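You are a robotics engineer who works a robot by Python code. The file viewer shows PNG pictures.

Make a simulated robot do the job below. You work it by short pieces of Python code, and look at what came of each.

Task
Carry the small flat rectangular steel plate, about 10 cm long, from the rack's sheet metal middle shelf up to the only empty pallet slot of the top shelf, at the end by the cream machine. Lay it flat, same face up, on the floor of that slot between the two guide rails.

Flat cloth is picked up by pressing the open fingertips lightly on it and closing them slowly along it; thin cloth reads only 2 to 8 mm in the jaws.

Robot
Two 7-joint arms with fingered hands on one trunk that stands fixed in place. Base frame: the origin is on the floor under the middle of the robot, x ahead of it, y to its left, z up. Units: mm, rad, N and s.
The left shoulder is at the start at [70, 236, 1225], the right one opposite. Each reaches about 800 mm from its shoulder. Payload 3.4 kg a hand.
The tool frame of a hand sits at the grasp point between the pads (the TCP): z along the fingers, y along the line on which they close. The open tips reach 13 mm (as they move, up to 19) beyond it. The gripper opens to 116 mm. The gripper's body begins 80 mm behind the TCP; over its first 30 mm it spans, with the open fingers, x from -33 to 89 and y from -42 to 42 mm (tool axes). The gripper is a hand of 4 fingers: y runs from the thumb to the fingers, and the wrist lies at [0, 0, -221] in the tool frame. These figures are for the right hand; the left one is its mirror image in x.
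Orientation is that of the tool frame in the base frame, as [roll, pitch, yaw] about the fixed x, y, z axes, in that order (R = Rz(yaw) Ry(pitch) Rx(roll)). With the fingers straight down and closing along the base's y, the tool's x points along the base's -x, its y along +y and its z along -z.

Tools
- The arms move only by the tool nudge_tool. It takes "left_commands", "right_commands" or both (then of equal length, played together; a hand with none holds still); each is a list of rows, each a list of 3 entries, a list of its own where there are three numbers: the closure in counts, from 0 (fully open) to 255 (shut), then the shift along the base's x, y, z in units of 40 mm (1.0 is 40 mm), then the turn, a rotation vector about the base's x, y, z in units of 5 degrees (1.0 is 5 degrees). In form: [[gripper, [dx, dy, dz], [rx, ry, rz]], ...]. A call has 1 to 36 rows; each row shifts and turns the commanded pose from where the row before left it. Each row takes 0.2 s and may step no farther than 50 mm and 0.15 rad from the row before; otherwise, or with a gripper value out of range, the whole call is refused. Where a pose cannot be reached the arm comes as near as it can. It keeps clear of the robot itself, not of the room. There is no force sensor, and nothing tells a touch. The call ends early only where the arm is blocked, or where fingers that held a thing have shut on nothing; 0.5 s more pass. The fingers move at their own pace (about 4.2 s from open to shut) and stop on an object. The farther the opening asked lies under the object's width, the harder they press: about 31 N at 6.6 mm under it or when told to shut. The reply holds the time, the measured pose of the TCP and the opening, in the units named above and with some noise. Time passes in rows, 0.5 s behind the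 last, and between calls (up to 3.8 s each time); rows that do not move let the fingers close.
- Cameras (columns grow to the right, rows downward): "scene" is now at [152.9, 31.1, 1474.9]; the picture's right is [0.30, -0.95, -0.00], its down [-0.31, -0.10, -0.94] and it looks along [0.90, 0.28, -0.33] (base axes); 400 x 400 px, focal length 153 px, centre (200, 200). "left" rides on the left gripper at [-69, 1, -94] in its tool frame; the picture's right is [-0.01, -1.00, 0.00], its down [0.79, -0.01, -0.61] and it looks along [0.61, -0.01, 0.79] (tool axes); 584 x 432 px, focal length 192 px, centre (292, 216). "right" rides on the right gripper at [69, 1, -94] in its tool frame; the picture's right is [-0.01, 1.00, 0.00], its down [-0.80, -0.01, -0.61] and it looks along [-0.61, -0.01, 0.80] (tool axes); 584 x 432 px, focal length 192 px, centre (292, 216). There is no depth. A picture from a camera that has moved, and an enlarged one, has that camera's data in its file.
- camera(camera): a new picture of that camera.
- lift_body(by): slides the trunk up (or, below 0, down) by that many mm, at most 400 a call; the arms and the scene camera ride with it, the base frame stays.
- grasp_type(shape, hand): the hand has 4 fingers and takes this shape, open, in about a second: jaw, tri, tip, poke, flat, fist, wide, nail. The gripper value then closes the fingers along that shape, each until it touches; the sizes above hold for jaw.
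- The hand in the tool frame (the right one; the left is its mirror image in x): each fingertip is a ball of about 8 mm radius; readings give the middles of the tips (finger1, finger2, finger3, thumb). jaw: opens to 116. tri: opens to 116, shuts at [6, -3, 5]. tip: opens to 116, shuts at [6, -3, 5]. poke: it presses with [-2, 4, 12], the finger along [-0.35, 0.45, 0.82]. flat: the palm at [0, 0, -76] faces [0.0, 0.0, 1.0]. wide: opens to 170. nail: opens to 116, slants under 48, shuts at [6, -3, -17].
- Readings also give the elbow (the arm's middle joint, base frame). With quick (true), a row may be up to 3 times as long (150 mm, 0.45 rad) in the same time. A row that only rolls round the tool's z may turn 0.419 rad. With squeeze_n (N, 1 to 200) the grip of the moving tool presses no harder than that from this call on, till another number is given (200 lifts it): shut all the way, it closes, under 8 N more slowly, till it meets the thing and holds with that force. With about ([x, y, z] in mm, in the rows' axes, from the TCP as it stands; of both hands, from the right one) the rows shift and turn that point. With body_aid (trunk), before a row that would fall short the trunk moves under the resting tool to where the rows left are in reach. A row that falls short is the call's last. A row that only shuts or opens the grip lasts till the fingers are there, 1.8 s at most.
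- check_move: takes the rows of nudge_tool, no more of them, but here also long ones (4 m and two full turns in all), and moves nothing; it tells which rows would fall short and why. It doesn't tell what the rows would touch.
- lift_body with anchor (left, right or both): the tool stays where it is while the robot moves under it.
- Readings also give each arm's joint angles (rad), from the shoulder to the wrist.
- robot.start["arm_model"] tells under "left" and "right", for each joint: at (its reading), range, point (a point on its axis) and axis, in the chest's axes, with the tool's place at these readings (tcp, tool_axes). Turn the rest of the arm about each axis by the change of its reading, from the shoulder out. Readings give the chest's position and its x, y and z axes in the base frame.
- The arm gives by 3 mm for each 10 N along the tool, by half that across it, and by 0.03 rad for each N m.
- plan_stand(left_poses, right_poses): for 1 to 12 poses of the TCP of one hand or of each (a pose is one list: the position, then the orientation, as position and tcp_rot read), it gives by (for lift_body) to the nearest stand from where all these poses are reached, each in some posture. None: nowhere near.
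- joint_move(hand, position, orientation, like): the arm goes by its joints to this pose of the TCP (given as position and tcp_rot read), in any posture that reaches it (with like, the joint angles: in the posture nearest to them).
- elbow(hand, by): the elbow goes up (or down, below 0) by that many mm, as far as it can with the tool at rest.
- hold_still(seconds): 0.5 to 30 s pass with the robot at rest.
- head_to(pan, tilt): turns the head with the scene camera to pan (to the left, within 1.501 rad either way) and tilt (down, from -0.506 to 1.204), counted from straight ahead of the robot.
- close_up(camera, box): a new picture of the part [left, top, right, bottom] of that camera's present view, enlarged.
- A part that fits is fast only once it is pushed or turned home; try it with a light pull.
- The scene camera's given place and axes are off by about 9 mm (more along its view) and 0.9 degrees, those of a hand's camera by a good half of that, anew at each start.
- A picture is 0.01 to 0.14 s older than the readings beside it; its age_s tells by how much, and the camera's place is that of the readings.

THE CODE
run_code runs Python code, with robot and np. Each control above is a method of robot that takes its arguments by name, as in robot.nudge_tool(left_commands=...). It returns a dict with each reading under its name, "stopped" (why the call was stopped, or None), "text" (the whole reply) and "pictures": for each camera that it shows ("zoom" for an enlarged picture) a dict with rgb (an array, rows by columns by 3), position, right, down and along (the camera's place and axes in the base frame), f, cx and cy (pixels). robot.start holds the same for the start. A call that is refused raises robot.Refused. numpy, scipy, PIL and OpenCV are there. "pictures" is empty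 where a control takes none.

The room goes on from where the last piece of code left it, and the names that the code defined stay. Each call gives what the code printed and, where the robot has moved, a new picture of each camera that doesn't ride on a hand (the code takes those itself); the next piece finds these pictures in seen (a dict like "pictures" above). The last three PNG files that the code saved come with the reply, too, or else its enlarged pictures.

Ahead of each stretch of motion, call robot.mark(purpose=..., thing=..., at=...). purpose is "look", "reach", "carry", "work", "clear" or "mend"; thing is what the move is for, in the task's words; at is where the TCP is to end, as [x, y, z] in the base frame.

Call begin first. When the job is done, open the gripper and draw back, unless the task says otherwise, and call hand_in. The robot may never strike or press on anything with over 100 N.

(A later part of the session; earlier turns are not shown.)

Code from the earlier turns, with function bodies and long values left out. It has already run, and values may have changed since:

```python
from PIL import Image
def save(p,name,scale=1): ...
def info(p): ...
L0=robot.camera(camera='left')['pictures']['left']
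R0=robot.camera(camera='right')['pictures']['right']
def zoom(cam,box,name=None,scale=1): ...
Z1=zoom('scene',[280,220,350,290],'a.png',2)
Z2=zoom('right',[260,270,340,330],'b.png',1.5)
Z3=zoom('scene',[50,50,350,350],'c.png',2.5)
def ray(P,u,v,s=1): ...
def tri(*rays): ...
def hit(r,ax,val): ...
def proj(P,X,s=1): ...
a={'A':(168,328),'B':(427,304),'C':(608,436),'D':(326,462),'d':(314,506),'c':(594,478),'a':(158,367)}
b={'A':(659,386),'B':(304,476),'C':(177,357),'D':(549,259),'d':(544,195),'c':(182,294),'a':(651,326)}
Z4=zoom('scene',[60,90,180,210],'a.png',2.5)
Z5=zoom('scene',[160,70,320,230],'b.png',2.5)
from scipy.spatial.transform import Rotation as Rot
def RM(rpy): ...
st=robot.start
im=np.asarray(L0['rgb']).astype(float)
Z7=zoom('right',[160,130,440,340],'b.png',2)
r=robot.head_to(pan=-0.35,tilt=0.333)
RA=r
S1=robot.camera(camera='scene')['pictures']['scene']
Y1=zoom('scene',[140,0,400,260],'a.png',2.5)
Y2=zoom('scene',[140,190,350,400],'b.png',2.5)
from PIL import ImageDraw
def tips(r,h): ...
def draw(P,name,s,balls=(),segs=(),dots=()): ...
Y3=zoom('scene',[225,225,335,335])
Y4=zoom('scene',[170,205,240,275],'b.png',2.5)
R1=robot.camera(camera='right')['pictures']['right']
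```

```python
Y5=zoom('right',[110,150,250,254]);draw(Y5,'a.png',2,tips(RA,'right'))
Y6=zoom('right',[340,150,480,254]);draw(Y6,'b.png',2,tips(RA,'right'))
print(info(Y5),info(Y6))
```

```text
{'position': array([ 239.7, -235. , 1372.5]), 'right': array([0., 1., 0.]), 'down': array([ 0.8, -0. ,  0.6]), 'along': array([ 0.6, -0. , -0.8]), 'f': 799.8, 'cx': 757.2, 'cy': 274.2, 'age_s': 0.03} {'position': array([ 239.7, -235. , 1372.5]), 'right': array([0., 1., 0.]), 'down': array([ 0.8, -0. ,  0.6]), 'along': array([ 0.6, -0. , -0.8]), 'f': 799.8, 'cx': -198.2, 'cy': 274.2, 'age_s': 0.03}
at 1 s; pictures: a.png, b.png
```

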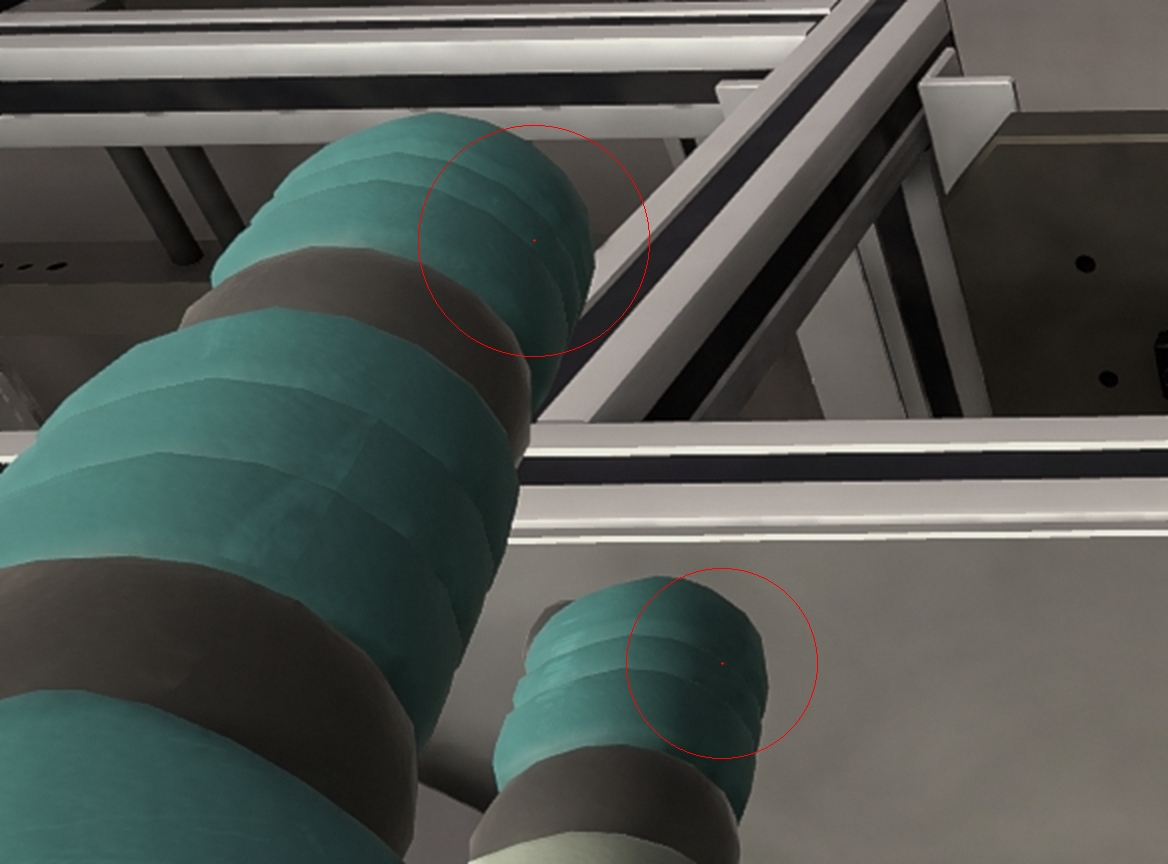

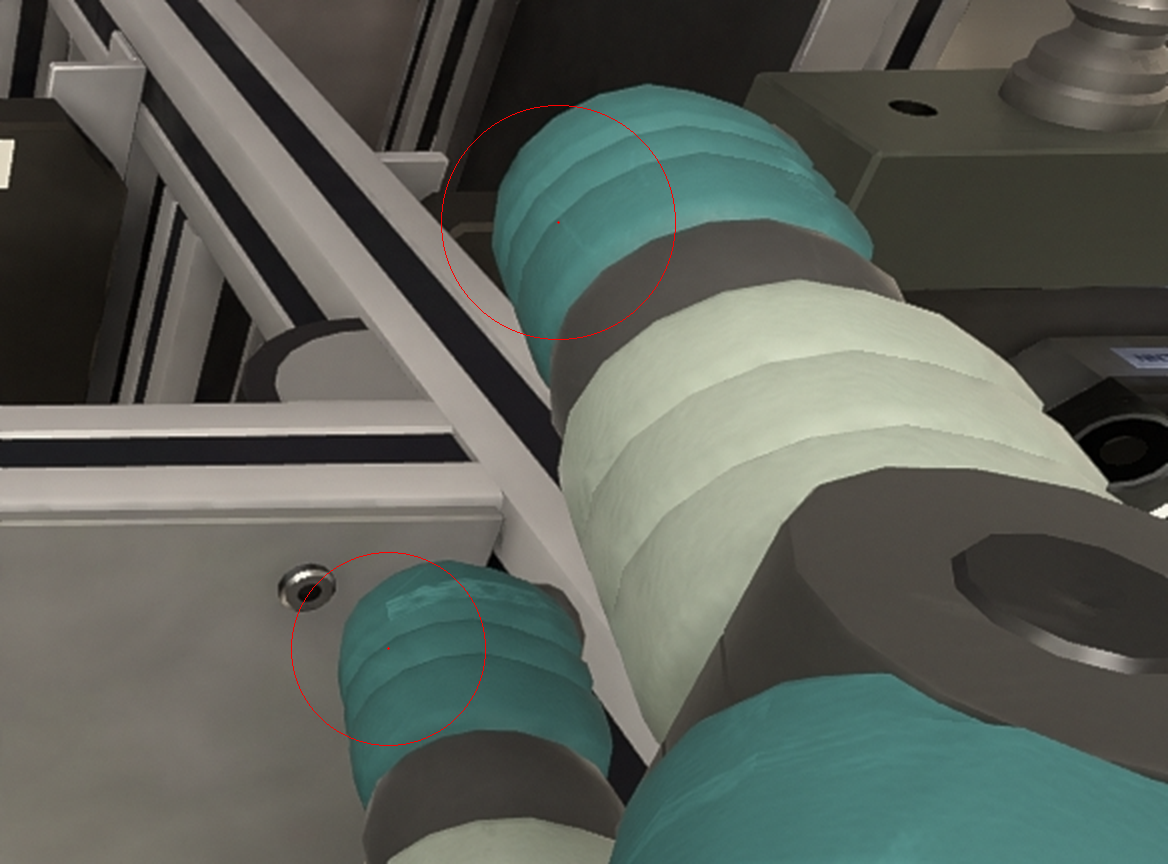

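```python
from scipy.optimize import least_squares
def corr(P,c):
    M=np.array([P['right'],P['down'],P['along']]).T
    M2=M@Rot.from_rotvec(c[3:6]).as_matrix()
    Q=dict(P);Q['position']=np.array(P['position'])+M@c[:3];Q['right'],Q['down'],Q['along']=M2.T
    return Q
tR=tips(RA,'right');tL=tips(st,'left')
known=[('r',Y5,2,(452,240),tR[3]),('r',Y5,2,(652,681),tR[2]),('r',Y6,2,(636,215),tR[0]),('r',Y6,2,(456,665),tR[1]),
('s',Y3,2.5,(272,640),tR[0]),('s',Y3,2.5,(133,461),tR[1]),('s',Y3,2.5,(668,297),tR[2]),('s',Y3,2.5,(843,425),tR[3]),
('s',Z4,2.5,(497,799),tL[0]),('s',Z4,2.5,(372,834),tL[1]),('s',Z4,2.5,(880,895),tL[2]),('s',Z4,2.5,(965,845),tL[3])]
c4={'A':(161,411),'B':(385,301),'C':(530,374),'D':(306,498),'d':(307,543),'c':(529,416),'a':(161,453)}
obs={k:[('s',Z1,2,a[k]),('r',Z2,1.5,b[k]),('s',Y4,2.5,c4[k])] for k in a}
obs['screw']=[('s',Z3,2.5,(780,889)),('s',Y2,2.5,(167,510)),('r',Y6,2,(307,588))]
obs['screw2']=[('s',Y2,2.5,(90,159)),('r',Z7,2,(758,805))]
obs['h1']=[('s',Y3,2.5,(157,666)),('r',Y5,2,(1108,379))]
obs['h2']=[('s',Y3,2.5,(220,761)),('r',Y5,2,(1085,264))]
CAL={'s':np.zeros(6),'r':np.zeros(6),'l':np.zeros(6)}
def BA(verbose=True):
    keys=list(obs)
    x0=np.concatenate([CAL['s'],CAL['r'],CAL['l']]+[tri(*[ray(corr(P,CAL[c]),*uv,s) for c,P,s,uv in obs[k]])[0] for k in keys])
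    def res(x):
        C={'s':x[:6],'r':x[6:12],'l':x[12:18]};X={k:x[18+3*i:21+3*i] for i,k in enumerate(keys)};e=[]
        e+=list(C['s']/[7,7,12,.012,.012,.012])+list(C['r']/[4,4,7,.007,.007,.007])+list(C['l']/[4,4,7,.007,.007,.007])
        for c,P,s,uv,T in known:
            Q=corr(P,C[c]);z=(T-Q['position'])@Q['along']
            e+=list((proj(Q,T,s)-uv)/(P['f']*s)*z/1.0)
        for k in keys:
            for c,P,s,uv in obs[k]:
                e+=list((proj(corr(P,C[c]),X[k],s)-uv)/np.hypot(1.5,0.001*P['f']*s))
        e+=[(X['screw'][2]-X['screw2'][2])/1.0]
        return np.array(e)
    sol=least_squares(res,x0,x_scale='jac');x=sol.x
    CAL['s'],CAL['r'],CAL['l']=x[:6],x[6:12],x[12:18]
    sd=np.sqrt(np.diag(np.linalg.inv(sol.jac.T@sol.jac)))
    X={k:x[18+3*i:21+3*i] for i,k in enumerate(keys)}
    if verbose:
        print('rms',np.sqrt(np.mean(sol.fun**2)),'max',abs(sol.fun).max())
        for c in 'srl': print(c,CAL[c][:3],np.degrees(CAL[c][3:]))
        for i,k in enumerate(keys): print(k,X[k],sd[18+3*i:21+3*i])
    return X
pts=BA()
for p,q in ['AB','BC','CD','DA','Dd','Cc','Aa']: print(p,q,np.linalg.norm(pts[p]-pts[q]))
print(sum(pts[k] for k in 'ABCD')/4)
```

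```text
rms 0.638204489637026 max 2.4353087437522447
s [-3.6 -0.8 12.6] [-0.1  0.1 -0.9]
r [ 0.1 -1.7  9. ] [-0.3  0.  -0.1]
l [ 0.  0. -0.] [-0.  0.  0.]
A [ 745.  -164.9 1106.7] [3.8 1.7 2. ]
B [ 787.2 -253.  1107.8] [4.4 2.2 2.1]
C [ 729.7 -282.2 1106.4] [3.9 2.1 2.1]
D [ 688.  -194.4 1105.9] [3.2 1.6 1.8]
d [ 687.4 -194.5 1090.3] [3.3 1.6 2. ]
c [ 728.7 -282.  1091.1] [4.  2.2 2.2]
a [ 745.5 -165.  1091. ] [3.9 1.7 2.1]
screw [ 467.2  -82.3 1091.6] [1.8 0.9 1.9]
screw2 [ 900.8  -81.7 1091.9] [6.1 2.2 2.1]
h1 [ 568.4 -394.9  834.2] [5.9 4.8 8.8]
h2 [ 519.1 -395.2  833.8] [5.  4.7 8.5]
A B 97.71025195206529
B C 64.54335222730514
C D 97.20314152045155
D A 64.14389154351603
D d 15.586819078619843
C c 15.28343936128618
A a 15.672255410926885
[ 737.5 -223.6 1106.7]
at 1 s; pictures: none, as the robot has not moved
```

```python
def sr(P,u,v,s=2.5): return ray(corr(P,CAL['s']),u,v,s)
def rr(P,u,v,s=2): return ray(corr(P,CAL['r']),u,v,s)
for n,p,q in [('stud',(447,810),(534,38)),('blk flb',(319,817),(644,81)),('blk flt',(316,735),(651,113)),('blk frt',(509,671),(420,116))]:
    print(n,tri(sr(Y2,*p),rr(Z7,*q)))
print('sheet front',hit(rr(Y6,300,522),2,1091),'beam front top',hit(rr(Y6,300,497),2,1088))
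xf=445
for n,P,uv in [('beam top',Z5,(730,438)),('beam bot',Z5,(730,598)),('post l',Z5,(712,600)),('post r',Z5,(880,606)),('rail flange in',Z5,(623,268)),('cap tl',Z5,(778,259)),('cap tr',Z5,(965,252)),('Lrail cap tl',Z4,(84,260)),('Lrail cap tr',Z4,(192,256)),('L flange in',Z4,(326,251))]:
    print(n,hit(sr(P,*uv),0,xf))
for n,uv,x in [('blk tl',(307,311),395),('blk bl',(300,467),395),('blk tr',(573,352),395),('stud',(505,385),345)]:
    print(n,hit(sr(Y1,*uv),0,x))
for uv in [(461,680),(902,715),(655,549),(715,838),(639,335),(984,370),(780,265),(850,441)]: print('ring',hit(sr(Y4,*uv),2,1106))
def ori(tilt,yaw): return Rot.from_euler('z',yaw,degrees=True)*Rot.from_euler('y',-tilt,degrees=True)*Rot.from_matrix(np.diag([-1.,1,-1]))
PIN=np.array([19.6,-0.4,4.9])
def tcp_for(P,R): return np.array(P,float)-R.apply(PIN)
def pose(P,t,y):
    R=ori(t,y);return [*map(float,tcp_for(P,R)),*map(float,R.as_euler('xyz'))]
e=(pts['A']-pts['B']+pts['D']-pts['C']);print('yaw',np.degrees(np.arctan2(-e[0],e[1])))
for t in (0,12,35,42):
    print(t,robot.plan_stand(right_poses=[pose([737,-224,1100],t,25)])['text'])
    print(t,robot.plan_stand(right_poses=[pose([570,130,1500],t,33)])['text'])
```

```text
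stud (array([ 396.5, -246.5,  835. ]), [np.float64(1.1861033621842836), np.float64(1.1861033621841441)])
blk flb (array([ 434.3, -170.6,  805.7]), [np.float64(0.3764206479217084), np.float64(0.37642064792165425)])
blk flt (array([ 437.4, -171.2,  876.5]), [np.float64(7.060056818566203), np.float64(7.060056818566346)])
blk frt (array([ 435.9, -320.3,  867.2]), [np.float64(2.091319796662655), np.float64(2.091319796662448)])
sheet front [ 449.7  -88.1 1091. ] beam front top [ 445.2  -88.2 1088. ]
beam top [ 445.     1.2 1482.9]
beam bot [ 445.    -5.2 1443.9]
post l [ 445.    -1.  1443.1]
post r [ 445.   -39.8 1443.6]
rail flange in [ 445.    31.7 1521.8]
cap tl [ 445.    -2.6 1522.3]
cap tr [ 445.   -40.6 1522. ]
Lrail cap tl [ 445.   438.7 1521.6]
Lrail cap tr [ 445.   398.8 1521.5]
L flange in [ 445.   352.7 1521.3]
blk tl [ 395.  -148.1 1557.9]
blk bl [ 395.  -148.4 1507.4]
blk tr [ 395.  -275.2 1559.7]
stud [ 345.  -197.3 1528.4]
ring [ 596.6 -208.2 1106. ]
ring [ 548.5 -308.4 1106. ]
ring [ 631.8 -279.6 1106. ]
ring [ 525.2 -244.3 1106. ]
ring [ 741.6 -326.  1106. ]
ring [ 686.1 -422.9 1106. ]
ring [ 770.7 -394.4 1106. ]
ring [ 663.  -360.1 1106. ]
yaw 25.497648435129758
0 by: None
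0 by: None
12 by: None
12 by: None
35 by: None
35 by: None
42 by: 0.0
42 by: 200.0
at 1 s; pictures: scene
```

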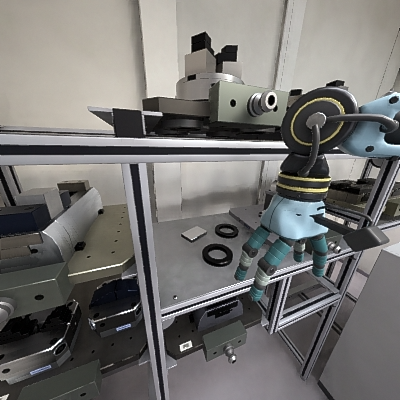

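```python
Y8=zoom('scene',[300,180,400,280]);Q=corr(Y8,CAL['s'])
T=lambda v: np.array(RA['right_position'])+RM(RA['right_tcp_rot'])@np.array(v,float)
def boxsegs(lo,hi,F=lambda v:np.array(v,float)):
    import itertools
    cs=list(itertools.product(*zip(lo,hi)));return [(F(p),F(q)) for p in cs for q in cs if sum(x!=y for x,y in zip(p,q))==1]
draw(Q,'a.png',2.5,segs=boxsegs([55,-22,-110],[89,22,-80],T),dots=[T([69,1,-94]),corr(R1,CAL['r'])['position']])
def rows_between(p0,R0,p1,R1,g=0):
    return [g,list((np.array(p1)-p0)/40),list(np.degrees((R1*R0.inv()).as_rotvec())/5)]
p0=np.array(RA['right_position']);Rr0=Rot.from_euler('xyz',RA['right_tcp_rot'])
for t in (34,38,42,46):
    R=ori(t,25.5);pa=tcp_for([480,-260,1170],R);pb=tcp_for([742,-224,1100],R)
    print(t,robot.check_move(right_commands=[rows_between(p0,Rr0,pa,R),rows_between(pa,R,pb,R)])['text'])
```

```text
34 right hand would fall short: row 2 (row 2: joint 1, 2 at its end (1 is at the shoulder); short by 51.0 mm and 0.0 rad; another posture of the arm reaches the last pose; with body_aid the robot looks for a place from which the rows are in reach)
right fingertips at the last pose, as now bent (base frame): [[712.0, -164.0, 1101.0], [741.0, -150.0, 1123.0], [797.0, -269.0, 1123.0], [769.0, -283.0, 1101.0]]
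38 right hand would fall short: row 2 (row 2: joint 1, 2 at its end (1 is at the shoulder); short by 38.0 mm and 0.0 rad; another posture of the arm reaches the last pose; with body_aid the robot looks for a place from which the rows are in reach)
right fingertips at the last pose, as now bent (base frame): [[712.0, -164.0, 1101.0], [739.0, -151.0, 1125.0], [796.0, -270.0, 1125.0], [769.0, -283.0, 1101.0]]
42 right hand would fall short: row 2 (row 2: joint 1, 2 at its end (1 is at the shoulder); short by 25.0 mm and 0.0 rad; another posture of the arm reaches the last pose; with body_aid the robot looks for a place from which the rows are in reach)
right fingertips at the last pose, as now bent (base frame): [[712.0, -164.0, 1102.0], [738.0, -152.0, 1127.0], [794.0, -271.0, 1127.0], [769.0, -283.0, 1101.0]]
46 right hand would fall short: row 2 (row 2: joint 1, 2 at its end (1 is at the shoulder); short by 13.0 mm and 0.0 rad; another posture of the arm reaches the last pose; with body_aid the robot looks for a place from which the rows are in reach)
right fingertips at the last pose, as now bent (base frame): [[712.0, -164.0, 1102.0], [736.0, -152.0, 1129.0], [793.0, -272.0, 1129.0], [769.0, -283.0, 1101.0]]
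at 1 s; pictures: scene, a.png
```

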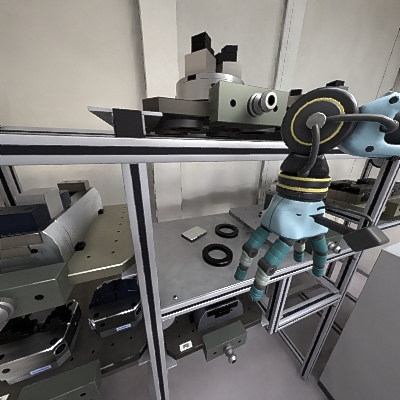

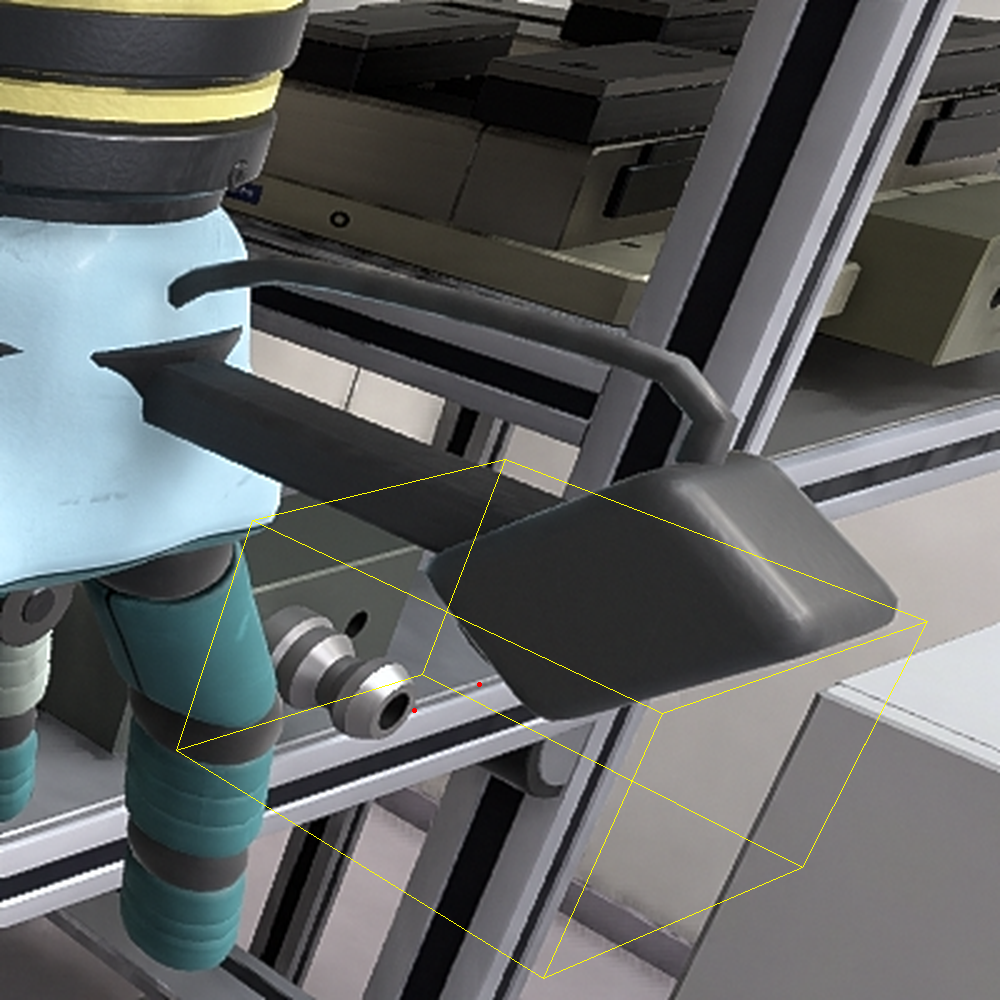

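```python
AM=robot.start['arm_model']['right'];LO,HI=np.array(AM['range']).T
def fk(q,cz=1225.3):
    R=np.eye(3);t=np.zeros(3);P=[]
    for i in range(7):
        p=np.array(AM['point'][i]);ax=np.array(AM['axis'][i]);ax=ax/np.linalg.norm(ax)
        P.append(R@p+t)
        Ri=Rot.from_rotvec(ax*(q[i]-AM['at'][i])).as_matrix()
        t=t+R@(p-Ri@p);R=R@Ri
    o=np.array([3.3,0.5,cz])
    return np.array(P)+o,R@np.array(AM['tcp'])+t+o,R@np.array(AM['tool_axes']).T
def ik(p,R,q0,cz,w=0.5):
    def res(q):
        _,t,M=fk(q,cz)
        return np.r_[t-p,300*Rot.from_matrix(M@R.as_matrix().T).as_rotvec(),w*(q-q0)]
    s=least_squares(res,np.clip(q0,LO+1e-3,HI-1e-3),bounds=(LO,HI));return s.x,np.linalg.norm(s.fun[:6])
np.set_printoptions(precision=2,suppress=True,linewidth=160)
qd=np.array([0.9,0.5,0.3,1.0,0,0,0])
for by in (150,180,205):
  cz=1225.3+by
  for P,t,y in [([737,-224,1100],45,25.5),([570,130,1495],45,33),([560,160,1495],45,38),([380,-60,1300],45,40),([380,0,1560],45,40)]:
    for seed in ([0.9,0.5,0.3,1.0,-1,1,1.5],):
        R=ori(t,y);q,e=ik(tcp_for(P,R),R,np.array(seed),cz);J=fk(q,cz)[0]
        print(by,P,q,round(e,1),'elbow',J[3].round(),'wrist',J[5].round(),round(np.linalg.norm(J[5]-J[1])))
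print(robot.plan_stand(right_poses=[pose([737,-224,1100],45,25.5),pose([570,130,1495],45,33)])['text'])
```

```text
150 [737, -224, 1100] [ 1.01  0.39 -0.63  0.89 -2.18  0.94  1.25] 0.0 elbow [ 303. -325. 1257.] wrist [ 605. -287. 1274.] 545
150 [570, 130, 1495] [ 1.93 -0.24 -0.86  0.78 -2.11  1.53  1.96] 0.0 elbow [ 309. -148. 1484.] wrist [ 447.   51. 1669.] 556
150 [560, 160, 1495] [ 1.96 -0.32 -0.85  0.66 -2.07  1.48  1.87] 0.0 elbow [ 297. -128. 1490.] wrist [ 445.   70. 1669.] 565
150 [380, -60, 1300] [ 1.03  0.64 -0.63  2.51 -2.02  1.74  2.32] 0.2 elbow [ 279. -386. 1277.] wrist [ 268. -154. 1474.] 235
150 [380, 0, 1560] [ 1.95  0.23 -0.68  1.66 -1.68  1.94  2.32] 0.0 elbow [ 314. -280. 1497.] wrist [ 268.  -94. 1734.] 433
180 [737, -224, 1100] [ 0.98  0.37 -0.64  0.82 -2.17  0.87  1.2 ] 0.0 elbow [ 302. -318. 1280.] wrist [ 605. -287. 1274.] 552
180 [570, 130, 1495] [ 1.82 -0.19 -0.89  0.94 -2.15  1.53  2.02] 0.0 elbow [ 323. -161. 1489.] wrist [ 447.   51. 1669.] 541
180 [560, 160, 1495] [ 1.85 -0.26 -0.88  0.85 -2.11  1.48  1.95] 0.0 elbow [ 315. -143. 1494.] wrist [ 445.   70. 1669.] 550
180 [380, -60, 1300] [ 1.01  0.73 -0.73  2.51 -2.06  1.63  2.31] 9.3 elbow [ 267. -403. 1308.] wrist [ 277. -150. 1479.] 235
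180 [380, 0, 1560] [ 1.87  0.26 -0.69  1.78 -1.69  1.92  2.37] 0.0 elbow [ 322. -289. 1506.] wrist [ 268.  -94. 1734.] 408
205 [737, -224, 1100] [ 0.97  0.34 -0.64  0.75 -2.15  0.82  1.14] 0.0 elbow [ 302. -310. 1301.] wrist [ 605. -287. 1274.] 558
205 [570, 130, 1495] [ 1.74 -0.16 -0.9   1.04 -2.19  1.53  2.06] 0.0 elbow [ 331. -170. 1493.] wrist [ 447.   51. 1669.] 529
205 [560, 160, 1495] [ 1.76 -0.23 -0.9   0.96 -2.15  1.48  1.99] 0.0 elbow [ 325. -152. 1498.] wrist [ 445.   70. 1669.] 538
205 [380, -60, 1300] [ 0.94  0.75 -0.77  2.51 -2.14  1.57  2.29] 14.8 elbow [ 257. -407. 1321.] wrist [ 283. -148. 1480.] 235
205 [380, 0, 1560] [ 1.8   0.29 -0.7   1.88 -1.71  1.91  2.4 ] 0.0 elbow [ 327. -295. 1513.] wrist [ 268.  -94. 1734.] 388
by: None
at 1 s; pictures: scene
```

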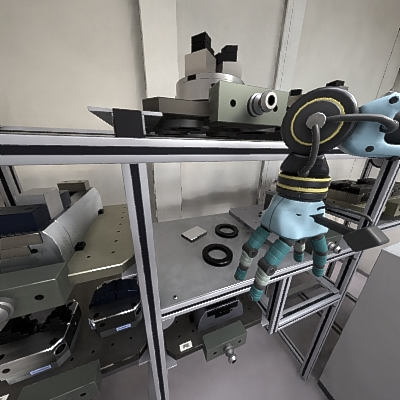

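```python
robot.mark(purpose='reach',thing='steel plate',at=[308.6,-236.5,1276.8])
RB=robot.lift_body(by=80,anchor='right');print(RB['text'])
L1=robot.camera(camera='left')['pictures']['left'];save(L1,'a.png',1.5)
X1=zoom('scene',[0,110,160,270],'b.png',2.5)
X2=zoom('scene',[170,215,240,285],'c.png',2.5)
```

```text
t: 3.2
left_position: [403.2, 235.4, 1473.4]
left_tcp_rot: [-3.14, -0.002, -3.142]
left_opening: 115.9
left_shape: jaw
left_fingertips: [[-19.2, 65.9, 5.1], [19.3, 66.2, 4.8], [19.0, -65.8, 4.9], [-18.7, -66.0, 4.8]]
left_joint angles: [2.878, 0.456, -2.388, 1.178, -0.571, 2.011, -1.115]
left_elbow: [155.2, 337.4, 1544.4]
right_position: [308.3, -236.2, 1276.5]
right_tcp_rot: [3.14, 0.0, 3.139]
right_opening: 115.7
right_shape: jaw
right_fingertips: [[19.6, 66.2, 4.6], [-18.6, 65.3, 4.2], [-19.3, -66.1, 5.0], [19.6, -67.0, 5.1]]
right_joint angles: [0.171, 2.375, 0.377, 2.234, -0.613, 1.456, 2.267]
right_elbow: [61.6, -417.3, 1509.2]
trunk travel left (down, up): [-811.0, 129.0]
chest position: [1.8, -0.7, 1303.4]
chest axes: [[1.0, 0.0, -0.0015], [0.0, 1.0, 0.0002], [0.0015, -0.0002, 1.0]]
head pan, tilt: [-0.349, 0.333]
at 3 s; pictures: scene, a.png, b.png, c.png
```

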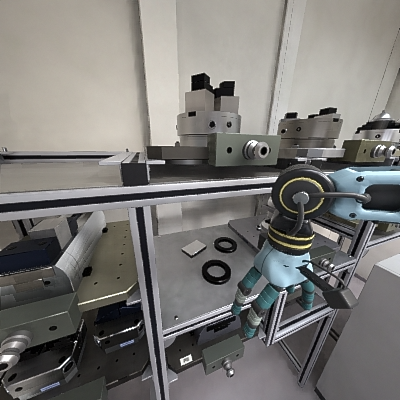

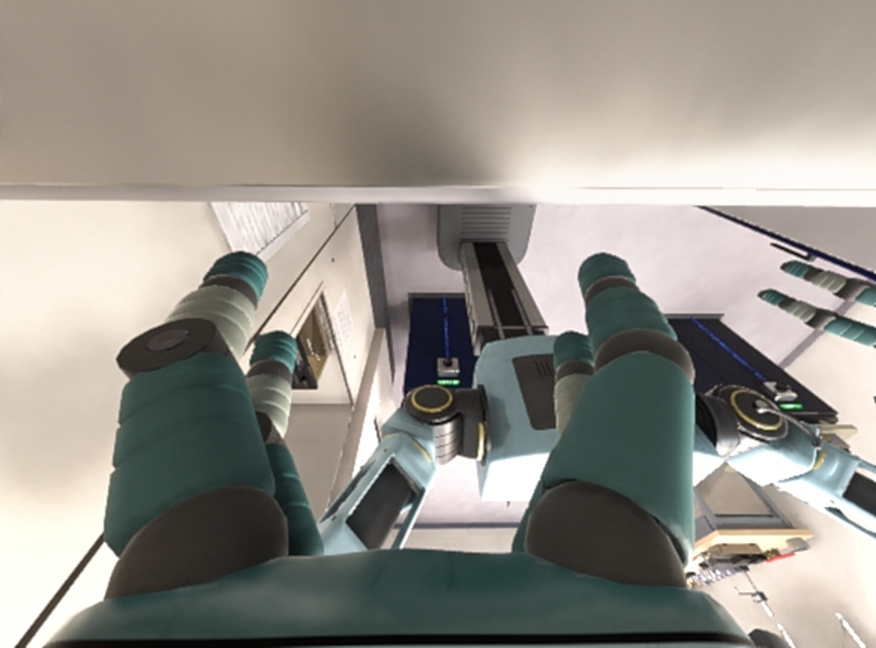

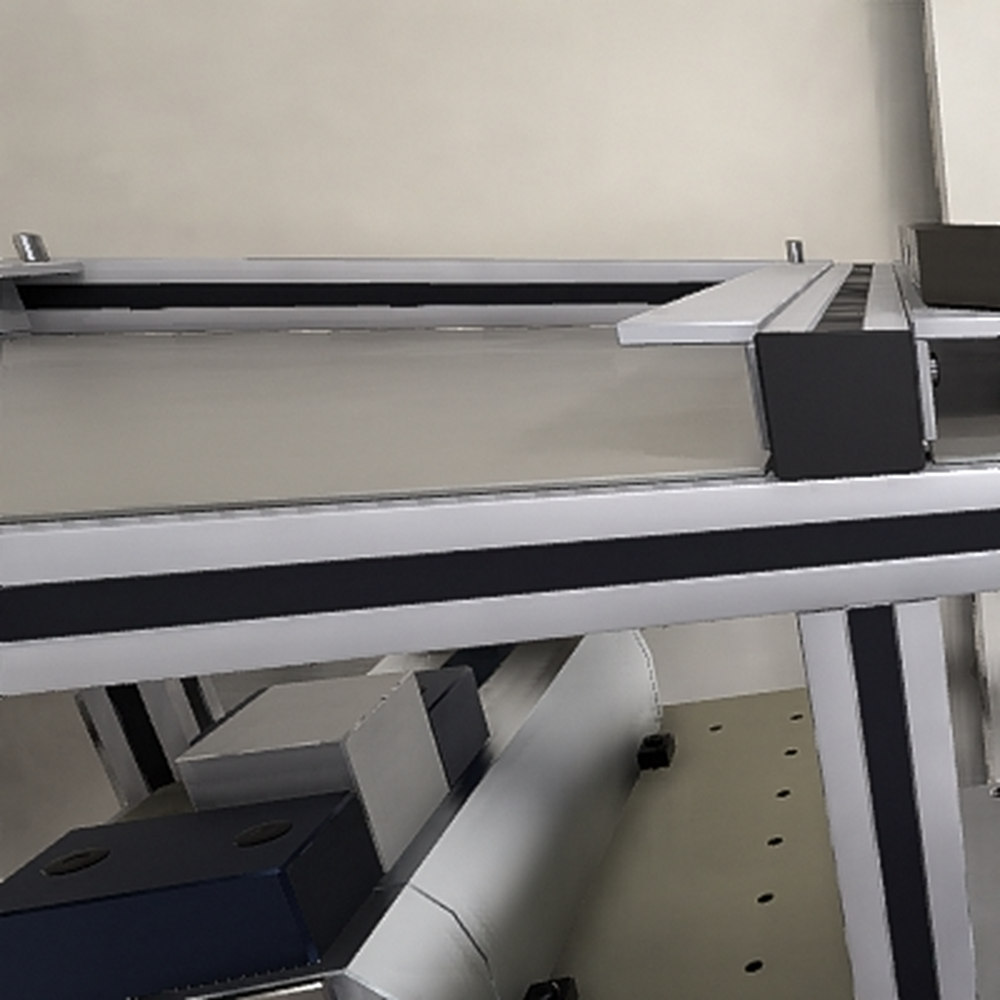

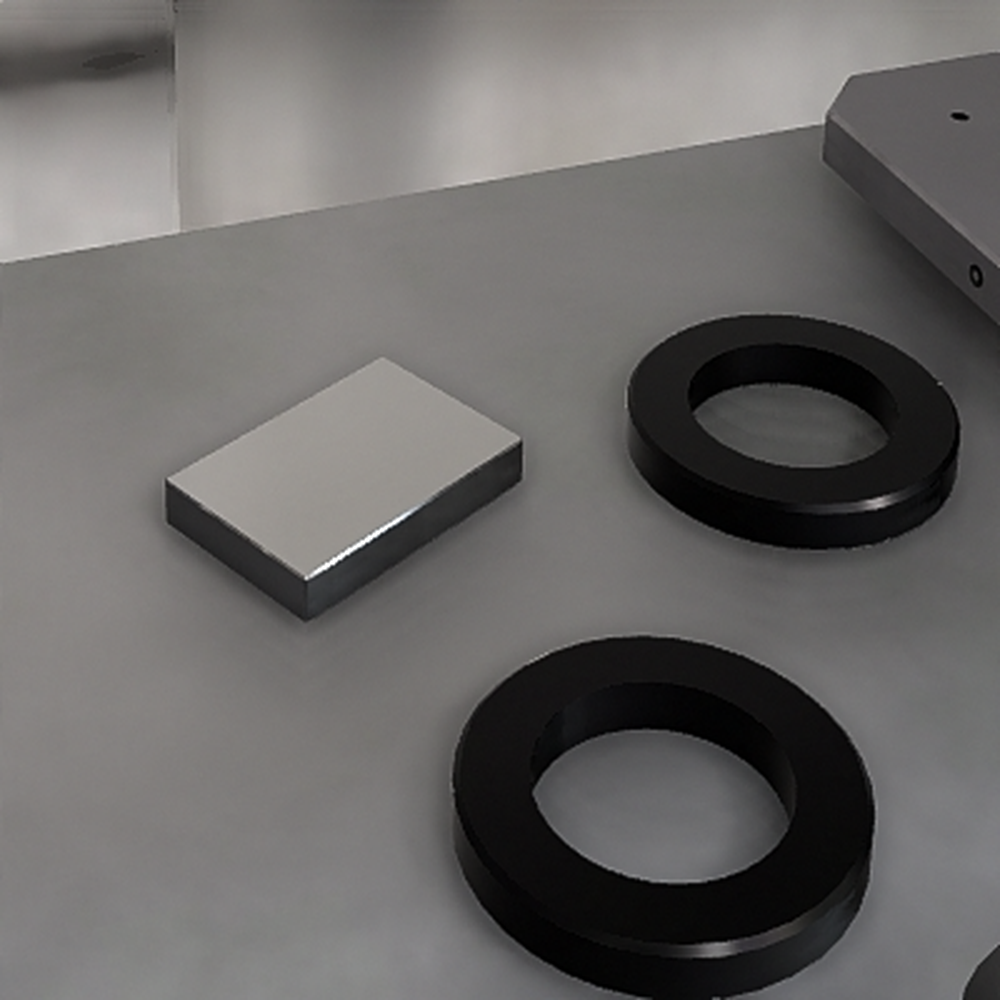

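```python
c5={'A':(166,481),'B':(382,357),'C':(522,438),'D':(306,579),'d':(307,621),'c':(522,477),'a':(167,520)}
for k in c5: obs[k].append(('s',X2,2.5,c5[k]))
obs['captl']=[('s',Z5,2.5,(778,259)),('s',X1,2.5,(756,333))]
obs['captr']=[('s',Z5,2.5,(965,252)),('s',X1,2.5,(913,331))]
obs['flange']=[('s',Z5,2.5,(623,268)),('s',X1,2.5,(617,325))]
obs['postl']=[('s',Z5,2.5,(712,600)),('s',X1,2.5,(802,614))]
pts=BA()
cz=1304.5;q0=np.array(RB['right_joint angles']);print(fk(q0,cz)[1],RB['right_position'])
for P,t,y in [([470,-250,1200],40,20),([430,-250,1200],35,15)]:
  for seed in ([0.6,1.0,-0.7,2.2,-1.8,1.4,2.0],[0.3,0.7,-0.6,2.2,-2.1,1.5,2.2],[0.4,1.3,-0.6,2.2,-1.5,1.2,2.0]):
    R=ori(t,y);q1,e=ik(tcp_for(P,R),R,np.array(seed),cz);print(P,q1,e)
    for s in np.linspace(0,1,6):
        J,tc,M=fk(q0+(q1-q0)*s,cz);print('   ',J[3].round(),J[5].round(),tc.round(),M[:,2],M[:,1])
```

```text
rms 0.6078285696906844 max 2.5068120735426755
s [-3.04 -0.69 12.49] [-0.05  0.01 -0.93]
r [ 0.26 -1.81  9.09] [-0.37 -0.03 -0.1 ]
l [-0. -0. -0.] [-0.  0.  0.]
A [ 747.17 -164.94 1105.66] [3.24 1.47 1.68]
B [ 789.94 -253.29 1106.64] [3.7  1.9  1.83]
C [ 732.24 -282.78 1105.23] [3.26 1.87 1.77]
D [ 689.44 -194.5  1105.1 ] [2.76 1.41 1.59]
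d [ 689.02 -194.62 1089.4 ] [2.86 1.45 1.7 ]
c [ 731.45 -282.67 1089.85] [3.36 1.92 1.88]
a [ 747.84 -165.04 1089.88] [3.35 1.5  1.8 ]
screw [ 467.78  -82.31 1090.91] [1.65 0.8  1.71]
screw2 [ 902.92  -81.43 1091.15] [5.74 1.91 1.93]
h1 [ 571.29 -396.77  830.34] [5.51 4.5  8.18]
h2 [ 521.45 -396.95  830.38] [4.69 4.38 8.02]
captl [ 448.73   -3.22 1523.03] [2.45 0.47 0.53]
captr [ 449.75  -42.1  1522.83] [2.52 0.63 0.55]
flange [ 461.66   31.02 1524.65] [2.58 0.48 0.53]
postl [ 455.12   -2.93 1441.69] [2.25 0.47 0.76]
[ 307.08 -235.15 1278.26] [308.3, -236.2, 1276.5]
[470, -250, 1200] [ 0.77  1.26 -0.41  2.28 -1.84  1.4   2.08] 0.0006183412964239564
    [  63. -417. 1511.] [ 307. -235. 1500.] [ 307. -235. 1278.] [ 0.  0. -1.] [0. 1. 0.]
    [  53. -460. 1462.] [ 305. -291. 1490.] [ 339. -279. 1272.] [ 0.16  0.05 -0.99] [-0.01  1.    0.05]
    [  58. -491. 1406.] [ 308. -327. 1466.] [ 372. -307. 1255.] [ 0.29  0.09 -0.95] [-0.05  1.    0.08]
    [  78. -507. 1349.] [ 318. -340. 1436.] [ 407. -311. 1235.] [ 0.4   0.13 -0.91] [-0.12  0.99  0.09]
    [ 112. -507. 1297.] [ 333. -328. 1407.] [ 445. -290. 1220.] [ 0.5   0.17 -0.85] [-0.23  0.97  0.06]
    [ 156. -493. 1256.] [ 347. -294. 1386.] [ 481. -246. 1216.] [ 0.6   0.22 -0.77] [-0.34  0.94 -0.  ]
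[470, -250, 1200] [ 0.59  1.   -0.15  2.28 -1.98  1.63  2.  ] 0.0007728561956952461
    [  63. -417. 1511.] [ 307. -235. 1500.] [ 307. -235. 1278.] [ 0.  0. -1.] [0. 1. 0.]
    [  61. -468. 1452.] [ 306. -289. 1490.] [ 337. -279. 1271.] [ 0.14  0.05 -0.99] [-0.06  1.    0.04]
    [  73. -499. 1383.] [ 310. -325. 1465.] [ 370. -305. 1253.] [ 0.27  0.09 -0.96] [-0.13  0.99  0.06]
    [  99. -509. 1313.] [ 320. -337. 1434.] [ 406. -308. 1232.] [ 0.39  0.13 -0.91] [-0.2   0.98  0.06]
    [ 136. -497. 1248.] [ 335. -327. 1405.] [ 445. -288. 1217.] [ 0.5   0.17 -0.85] [-0.27  0.96  0.04]
    [ 180. -463. 1196.] [ 347. -294. 1386.] [ 481. -246. 1216.] [ 0.6   0.22 -0.77] [-0.34  0.94 -0.  ]
[470, -250, 1200] [ 0.8   1.28 -0.44  2.28 -1.83  1.38  2.08] 0.0012648704894939284
    [  63. -417. 1511.] [ 307. -235. 1500.] [ 307. -235. 1278.] [ 0.  0. -1.] [0. 1. 0.]
    [  52. -460. 1462.] [ 305. -291. 1490.] [ 340. -280. 1272.] [ 0.16  0.05 -0.99] [-0.    1.    0.05]
    [  57. -490. 1407.] [ 308. -328. 1466.] [ 372. -307. 1256.] [ 0.29  0.09 -0.95] [-0.04  1.    0.08]
    [  76. -506. 1351.] [ 318. -341. 1436.] [ 407. -312. 1235.] [ 0.4   0.13 -0.91] [-0.12  0.99  0.09]
    [ 110. -508. 1301.] [ 333. -329. 1407.] [ 445. -291. 1220.] [ 0.51  0.17 -0.85] [-0.22  0.97  0.07]
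    [ 154. -494. 1261.] [ 347. -294. 1386.] [ 481. -246. 1216.] [ 0.6   0.22 -0.77] [-0.34  0.94 -0.  ]
[430, -250, 1200] [ 0.8   1.3  -0.4   2.38 -1.79  1.53  2.24] 0.0007352110082063059
    [  63. -417. 1511.] [ 307. -235. 1500.] [ 307. -235. 1278.] [ 0.  0. -1.] [0. 1. 0.]
    [  52. -459. 1463.] [ 301. -286. 1489.] [ 329. -279. 1269.] [ 0.13  0.03 -0.99] [0.01 1.   0.03]
    [  55. -489. 1409.] [ 300. -316. 1465.] [ 353. -305. 1251.] [ 0.24  0.05 -0.97] [-0.01  1.    0.05]
    [  74. -506. 1354.] [ 305. -325. 1438.] [ 380. -308. 1230.] [ 0.34  0.08 -0.94] [-0.07  1.    0.06]
    [ 107. -508. 1305.] [ 314. -312. 1413.] [ 412. -288. 1216.] [ 0.44  0.11 -0.89] [-0.15  0.99  0.04]
    [ 150. -496. 1265.] [ 320. -279. 1397.] [ 443. -246. 1215.] [ 0.55  0.15 -0.82] [-0.26  0.97 -0.  ]
[430, -250, 1200] [ 0.61  1.02 -0.14  2.38 -1.93  1.78  2.16] 0.0008328763949303138
    [  63. -417. 1511.] [ 307. -235. 1500.] [ 307. -235. 1278.] [ 0.  0. -1.] [0. 1. 0.]
    [  60. -467. 1453.] [ 302. -284. 1488.] [ 327. -279. 1268.] [ 0.11  0.02 -0.99] [-0.04  1.    0.02]
    [  72. -498. 1385.] [ 302. -314. 1463.] [ 351. -304. 1247.] [ 0.22  0.05 -0.97] [-0.09  1.    0.03]
    [  98. -509. 1316.] [ 308. -323. 1435.] [ 380. -306. 1226.] [ 0.33  0.07 -0.94] [-0.15  0.99  0.03]
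    [ 135. -498. 1253.] [ 315. -310. 1411.] [ 412. -286. 1213.] [ 0.44  0.11 -0.89] [-0.21  0.98  0.02]
    [ 179. -466. 1201.] [ 320. -279. 1397.] [ 443. -246. 1215.] [ 0.55  0.15 -0.82] [-0.26  0.97 -0.  ]
[430, -250, 1200] [ 0.83  1.31 -0.42  2.38 -1.78  1.52  2.24] 0.0016827571211228617
    [  63. -417. 1511.] [ 307. -235. 1500.] [ 307. -235. 1278.] [ 0.  0. -1.] [0. 1. 0.]
    [  51. -459. 1464.] [ 301. -286. 1489.] [ 329. -280. 1269.] [ 0.13  0.03 -0.99] [0.01 1.   0.03]
    [  54. -489. 1410.] [ 300. -317. 1466.] [ 353. -305. 1251.] [ 0.24  0.05 -0.97] [-0.01  1.    0.05]
    [  73. -506. 1356.] [ 305. -326. 1438.] [ 380. -308. 1231.] [ 0.34  0.08 -0.94] [-0.06  1.    0.06]
    [ 105. -508. 1307.] [ 313. -312. 1413.] [ 412. -288. 1217.] [ 0.44  0.11 -0.89] [-0.15  0.99  0.05]
    [ 149. -497. 1269.] [ 320. -279. 1397.] [ 443. -246. 1215.] [ 0.55  0.15 -0.82] [-0.26  0.97 -0.  ]
at 3 s; pictures: none, as the robot has not moved
```

```python
from scipy.interpolate import PchipInterpolator
def cur(r): 
    R=Rot.from_euler('xyz',r['right_tcp_rot']);p=np.array(r['right_position']);return p,R
def state(r):
    p,R=cur(r);z=R.apply([0,0,1]);y=R.apply([0,1,0])
    return np.r_[p+R.apply(PIN),np.degrees(np.arccos(-z[2])),np.degrees(np.arctan2(-y[0],y[1]))]
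def path(r,wps,n,g,ease=0.25):
    W=np.array([state(r)]+[list(w) for w in wps],float)
    d=np.r_[0,np.cumsum(np.linalg.norm(np.diff(W,axis=0)*[1,1,1,2.5,2.5],axis=1))]
    f=PchipInterpolator(d,W)
    u=(np.arange(n)+.5)/n;v=np.minimum(1,np.minimum(u,1-u)/ease+0.1);s=np.cumsum(v)/v.sum()*d[-1]
    p,R=cur(r);rows=[];S=[]
    for si in s:
        w=f(si);R2=ori(w[3],w[4]);p2=tcp_for(w[:3],R2);row=rows_between(p,R,p2,R2,g)
        rows.append([g,[float(x) for x in row[1]],[float(x) for x in row[2]]]);p,R=p2,R2;S.append(w)
    return rows,np.array(S)
def brief(r): print('stopped',r['stopped'],'t',r['t'],'state',state(r),'rot',r['right_tcp_rot'],'open',r['right_opening'],'\nq',r['right_joint angles'],'elbow',r['right_elbow'],'chest',r['chest position'],'left',r['left_position'],'\ntips',r['right_fingertips'])
robot.mark(purpose='reach',thing='steel plate',at=pose([740,-224,1099],45,25.7)[:3])
ps=pose([470,-250,1200],40,20)
RC=robot.joint_move(hand='right',position=ps[:3],orientation=ps[3:],like=[0.65,1.05,-0.22,2.28,-1.95,1.58,2.02]);brief(RC)
R2=robot.camera(camera='right')['pictures']['right']
rows,S=path(RC,[[600,-255,1170,44,24],[706,-240,1135,45,25.7]],12,0)
ck=robot.check_move(right_commands=rows);print(ck['text'])
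if RC['stopped'] is None and 'short' not in ck['text'] and RC['right_elbow'][2]<1330:
    RD=robot.nudge_tool(right_commands=rows);brief(RD)
    R3=robot.camera(camera='right')['pictures']['right'];save(R3,'b.png',2)
    X3=zoom('scene',[165,205,245,285],'c.png',2.5)
save(R2,'a.png',2)
```

```text
stopped None t 6.2 state [ 469.56 -249.52 1199.86   39.94   20.07] rot [3.139, 0.697, -2.793] open 115.7 
q [0.721, 1.216, -0.34, 2.285, -1.859, 1.445, 2.068] elbow [160.4, -489.1, 1243.2] chest [2.8, -0.3, 1305.7] left [403.2, 235.0, 1473.9] 
tips [[19.6, 66.2, 4.6], [-18.6, 65.3, 4.2], [-19.3, -66.1, 5.0], [19.6, -67.0, 5.1]]
every row is in reach
right fingertips at the last pose, as now bent (base frame): [[678.0, -180.0, 1135.0], [702.0, -169.0, 1162.0], [759.0, -288.0, 1162.0], [735.0, -299.0, 1135.0]]
stopped None t 9.2 state [ 703.78 -239.21 1135.6    44.86   25.61] rot [-3.138, 0.783, -2.692] open 115.7 
q [1.079, 0.588, -0.663, 1.237, -2.115, 1.175, 1.456] elbow [289.4, -372.4, 1211.5] chest [3.7, -1.5, 1304.3] left [402.1, 235.6, 1473.7] 
tips [[19.6, 66.2, 4.6], [-18.6, 65.3, 4.2], [-19.3, -66.1, 5.0], [19.6, -67.0, 5.1]]
at 9 s; pictures: scene, b.png, c.png, a.png
```

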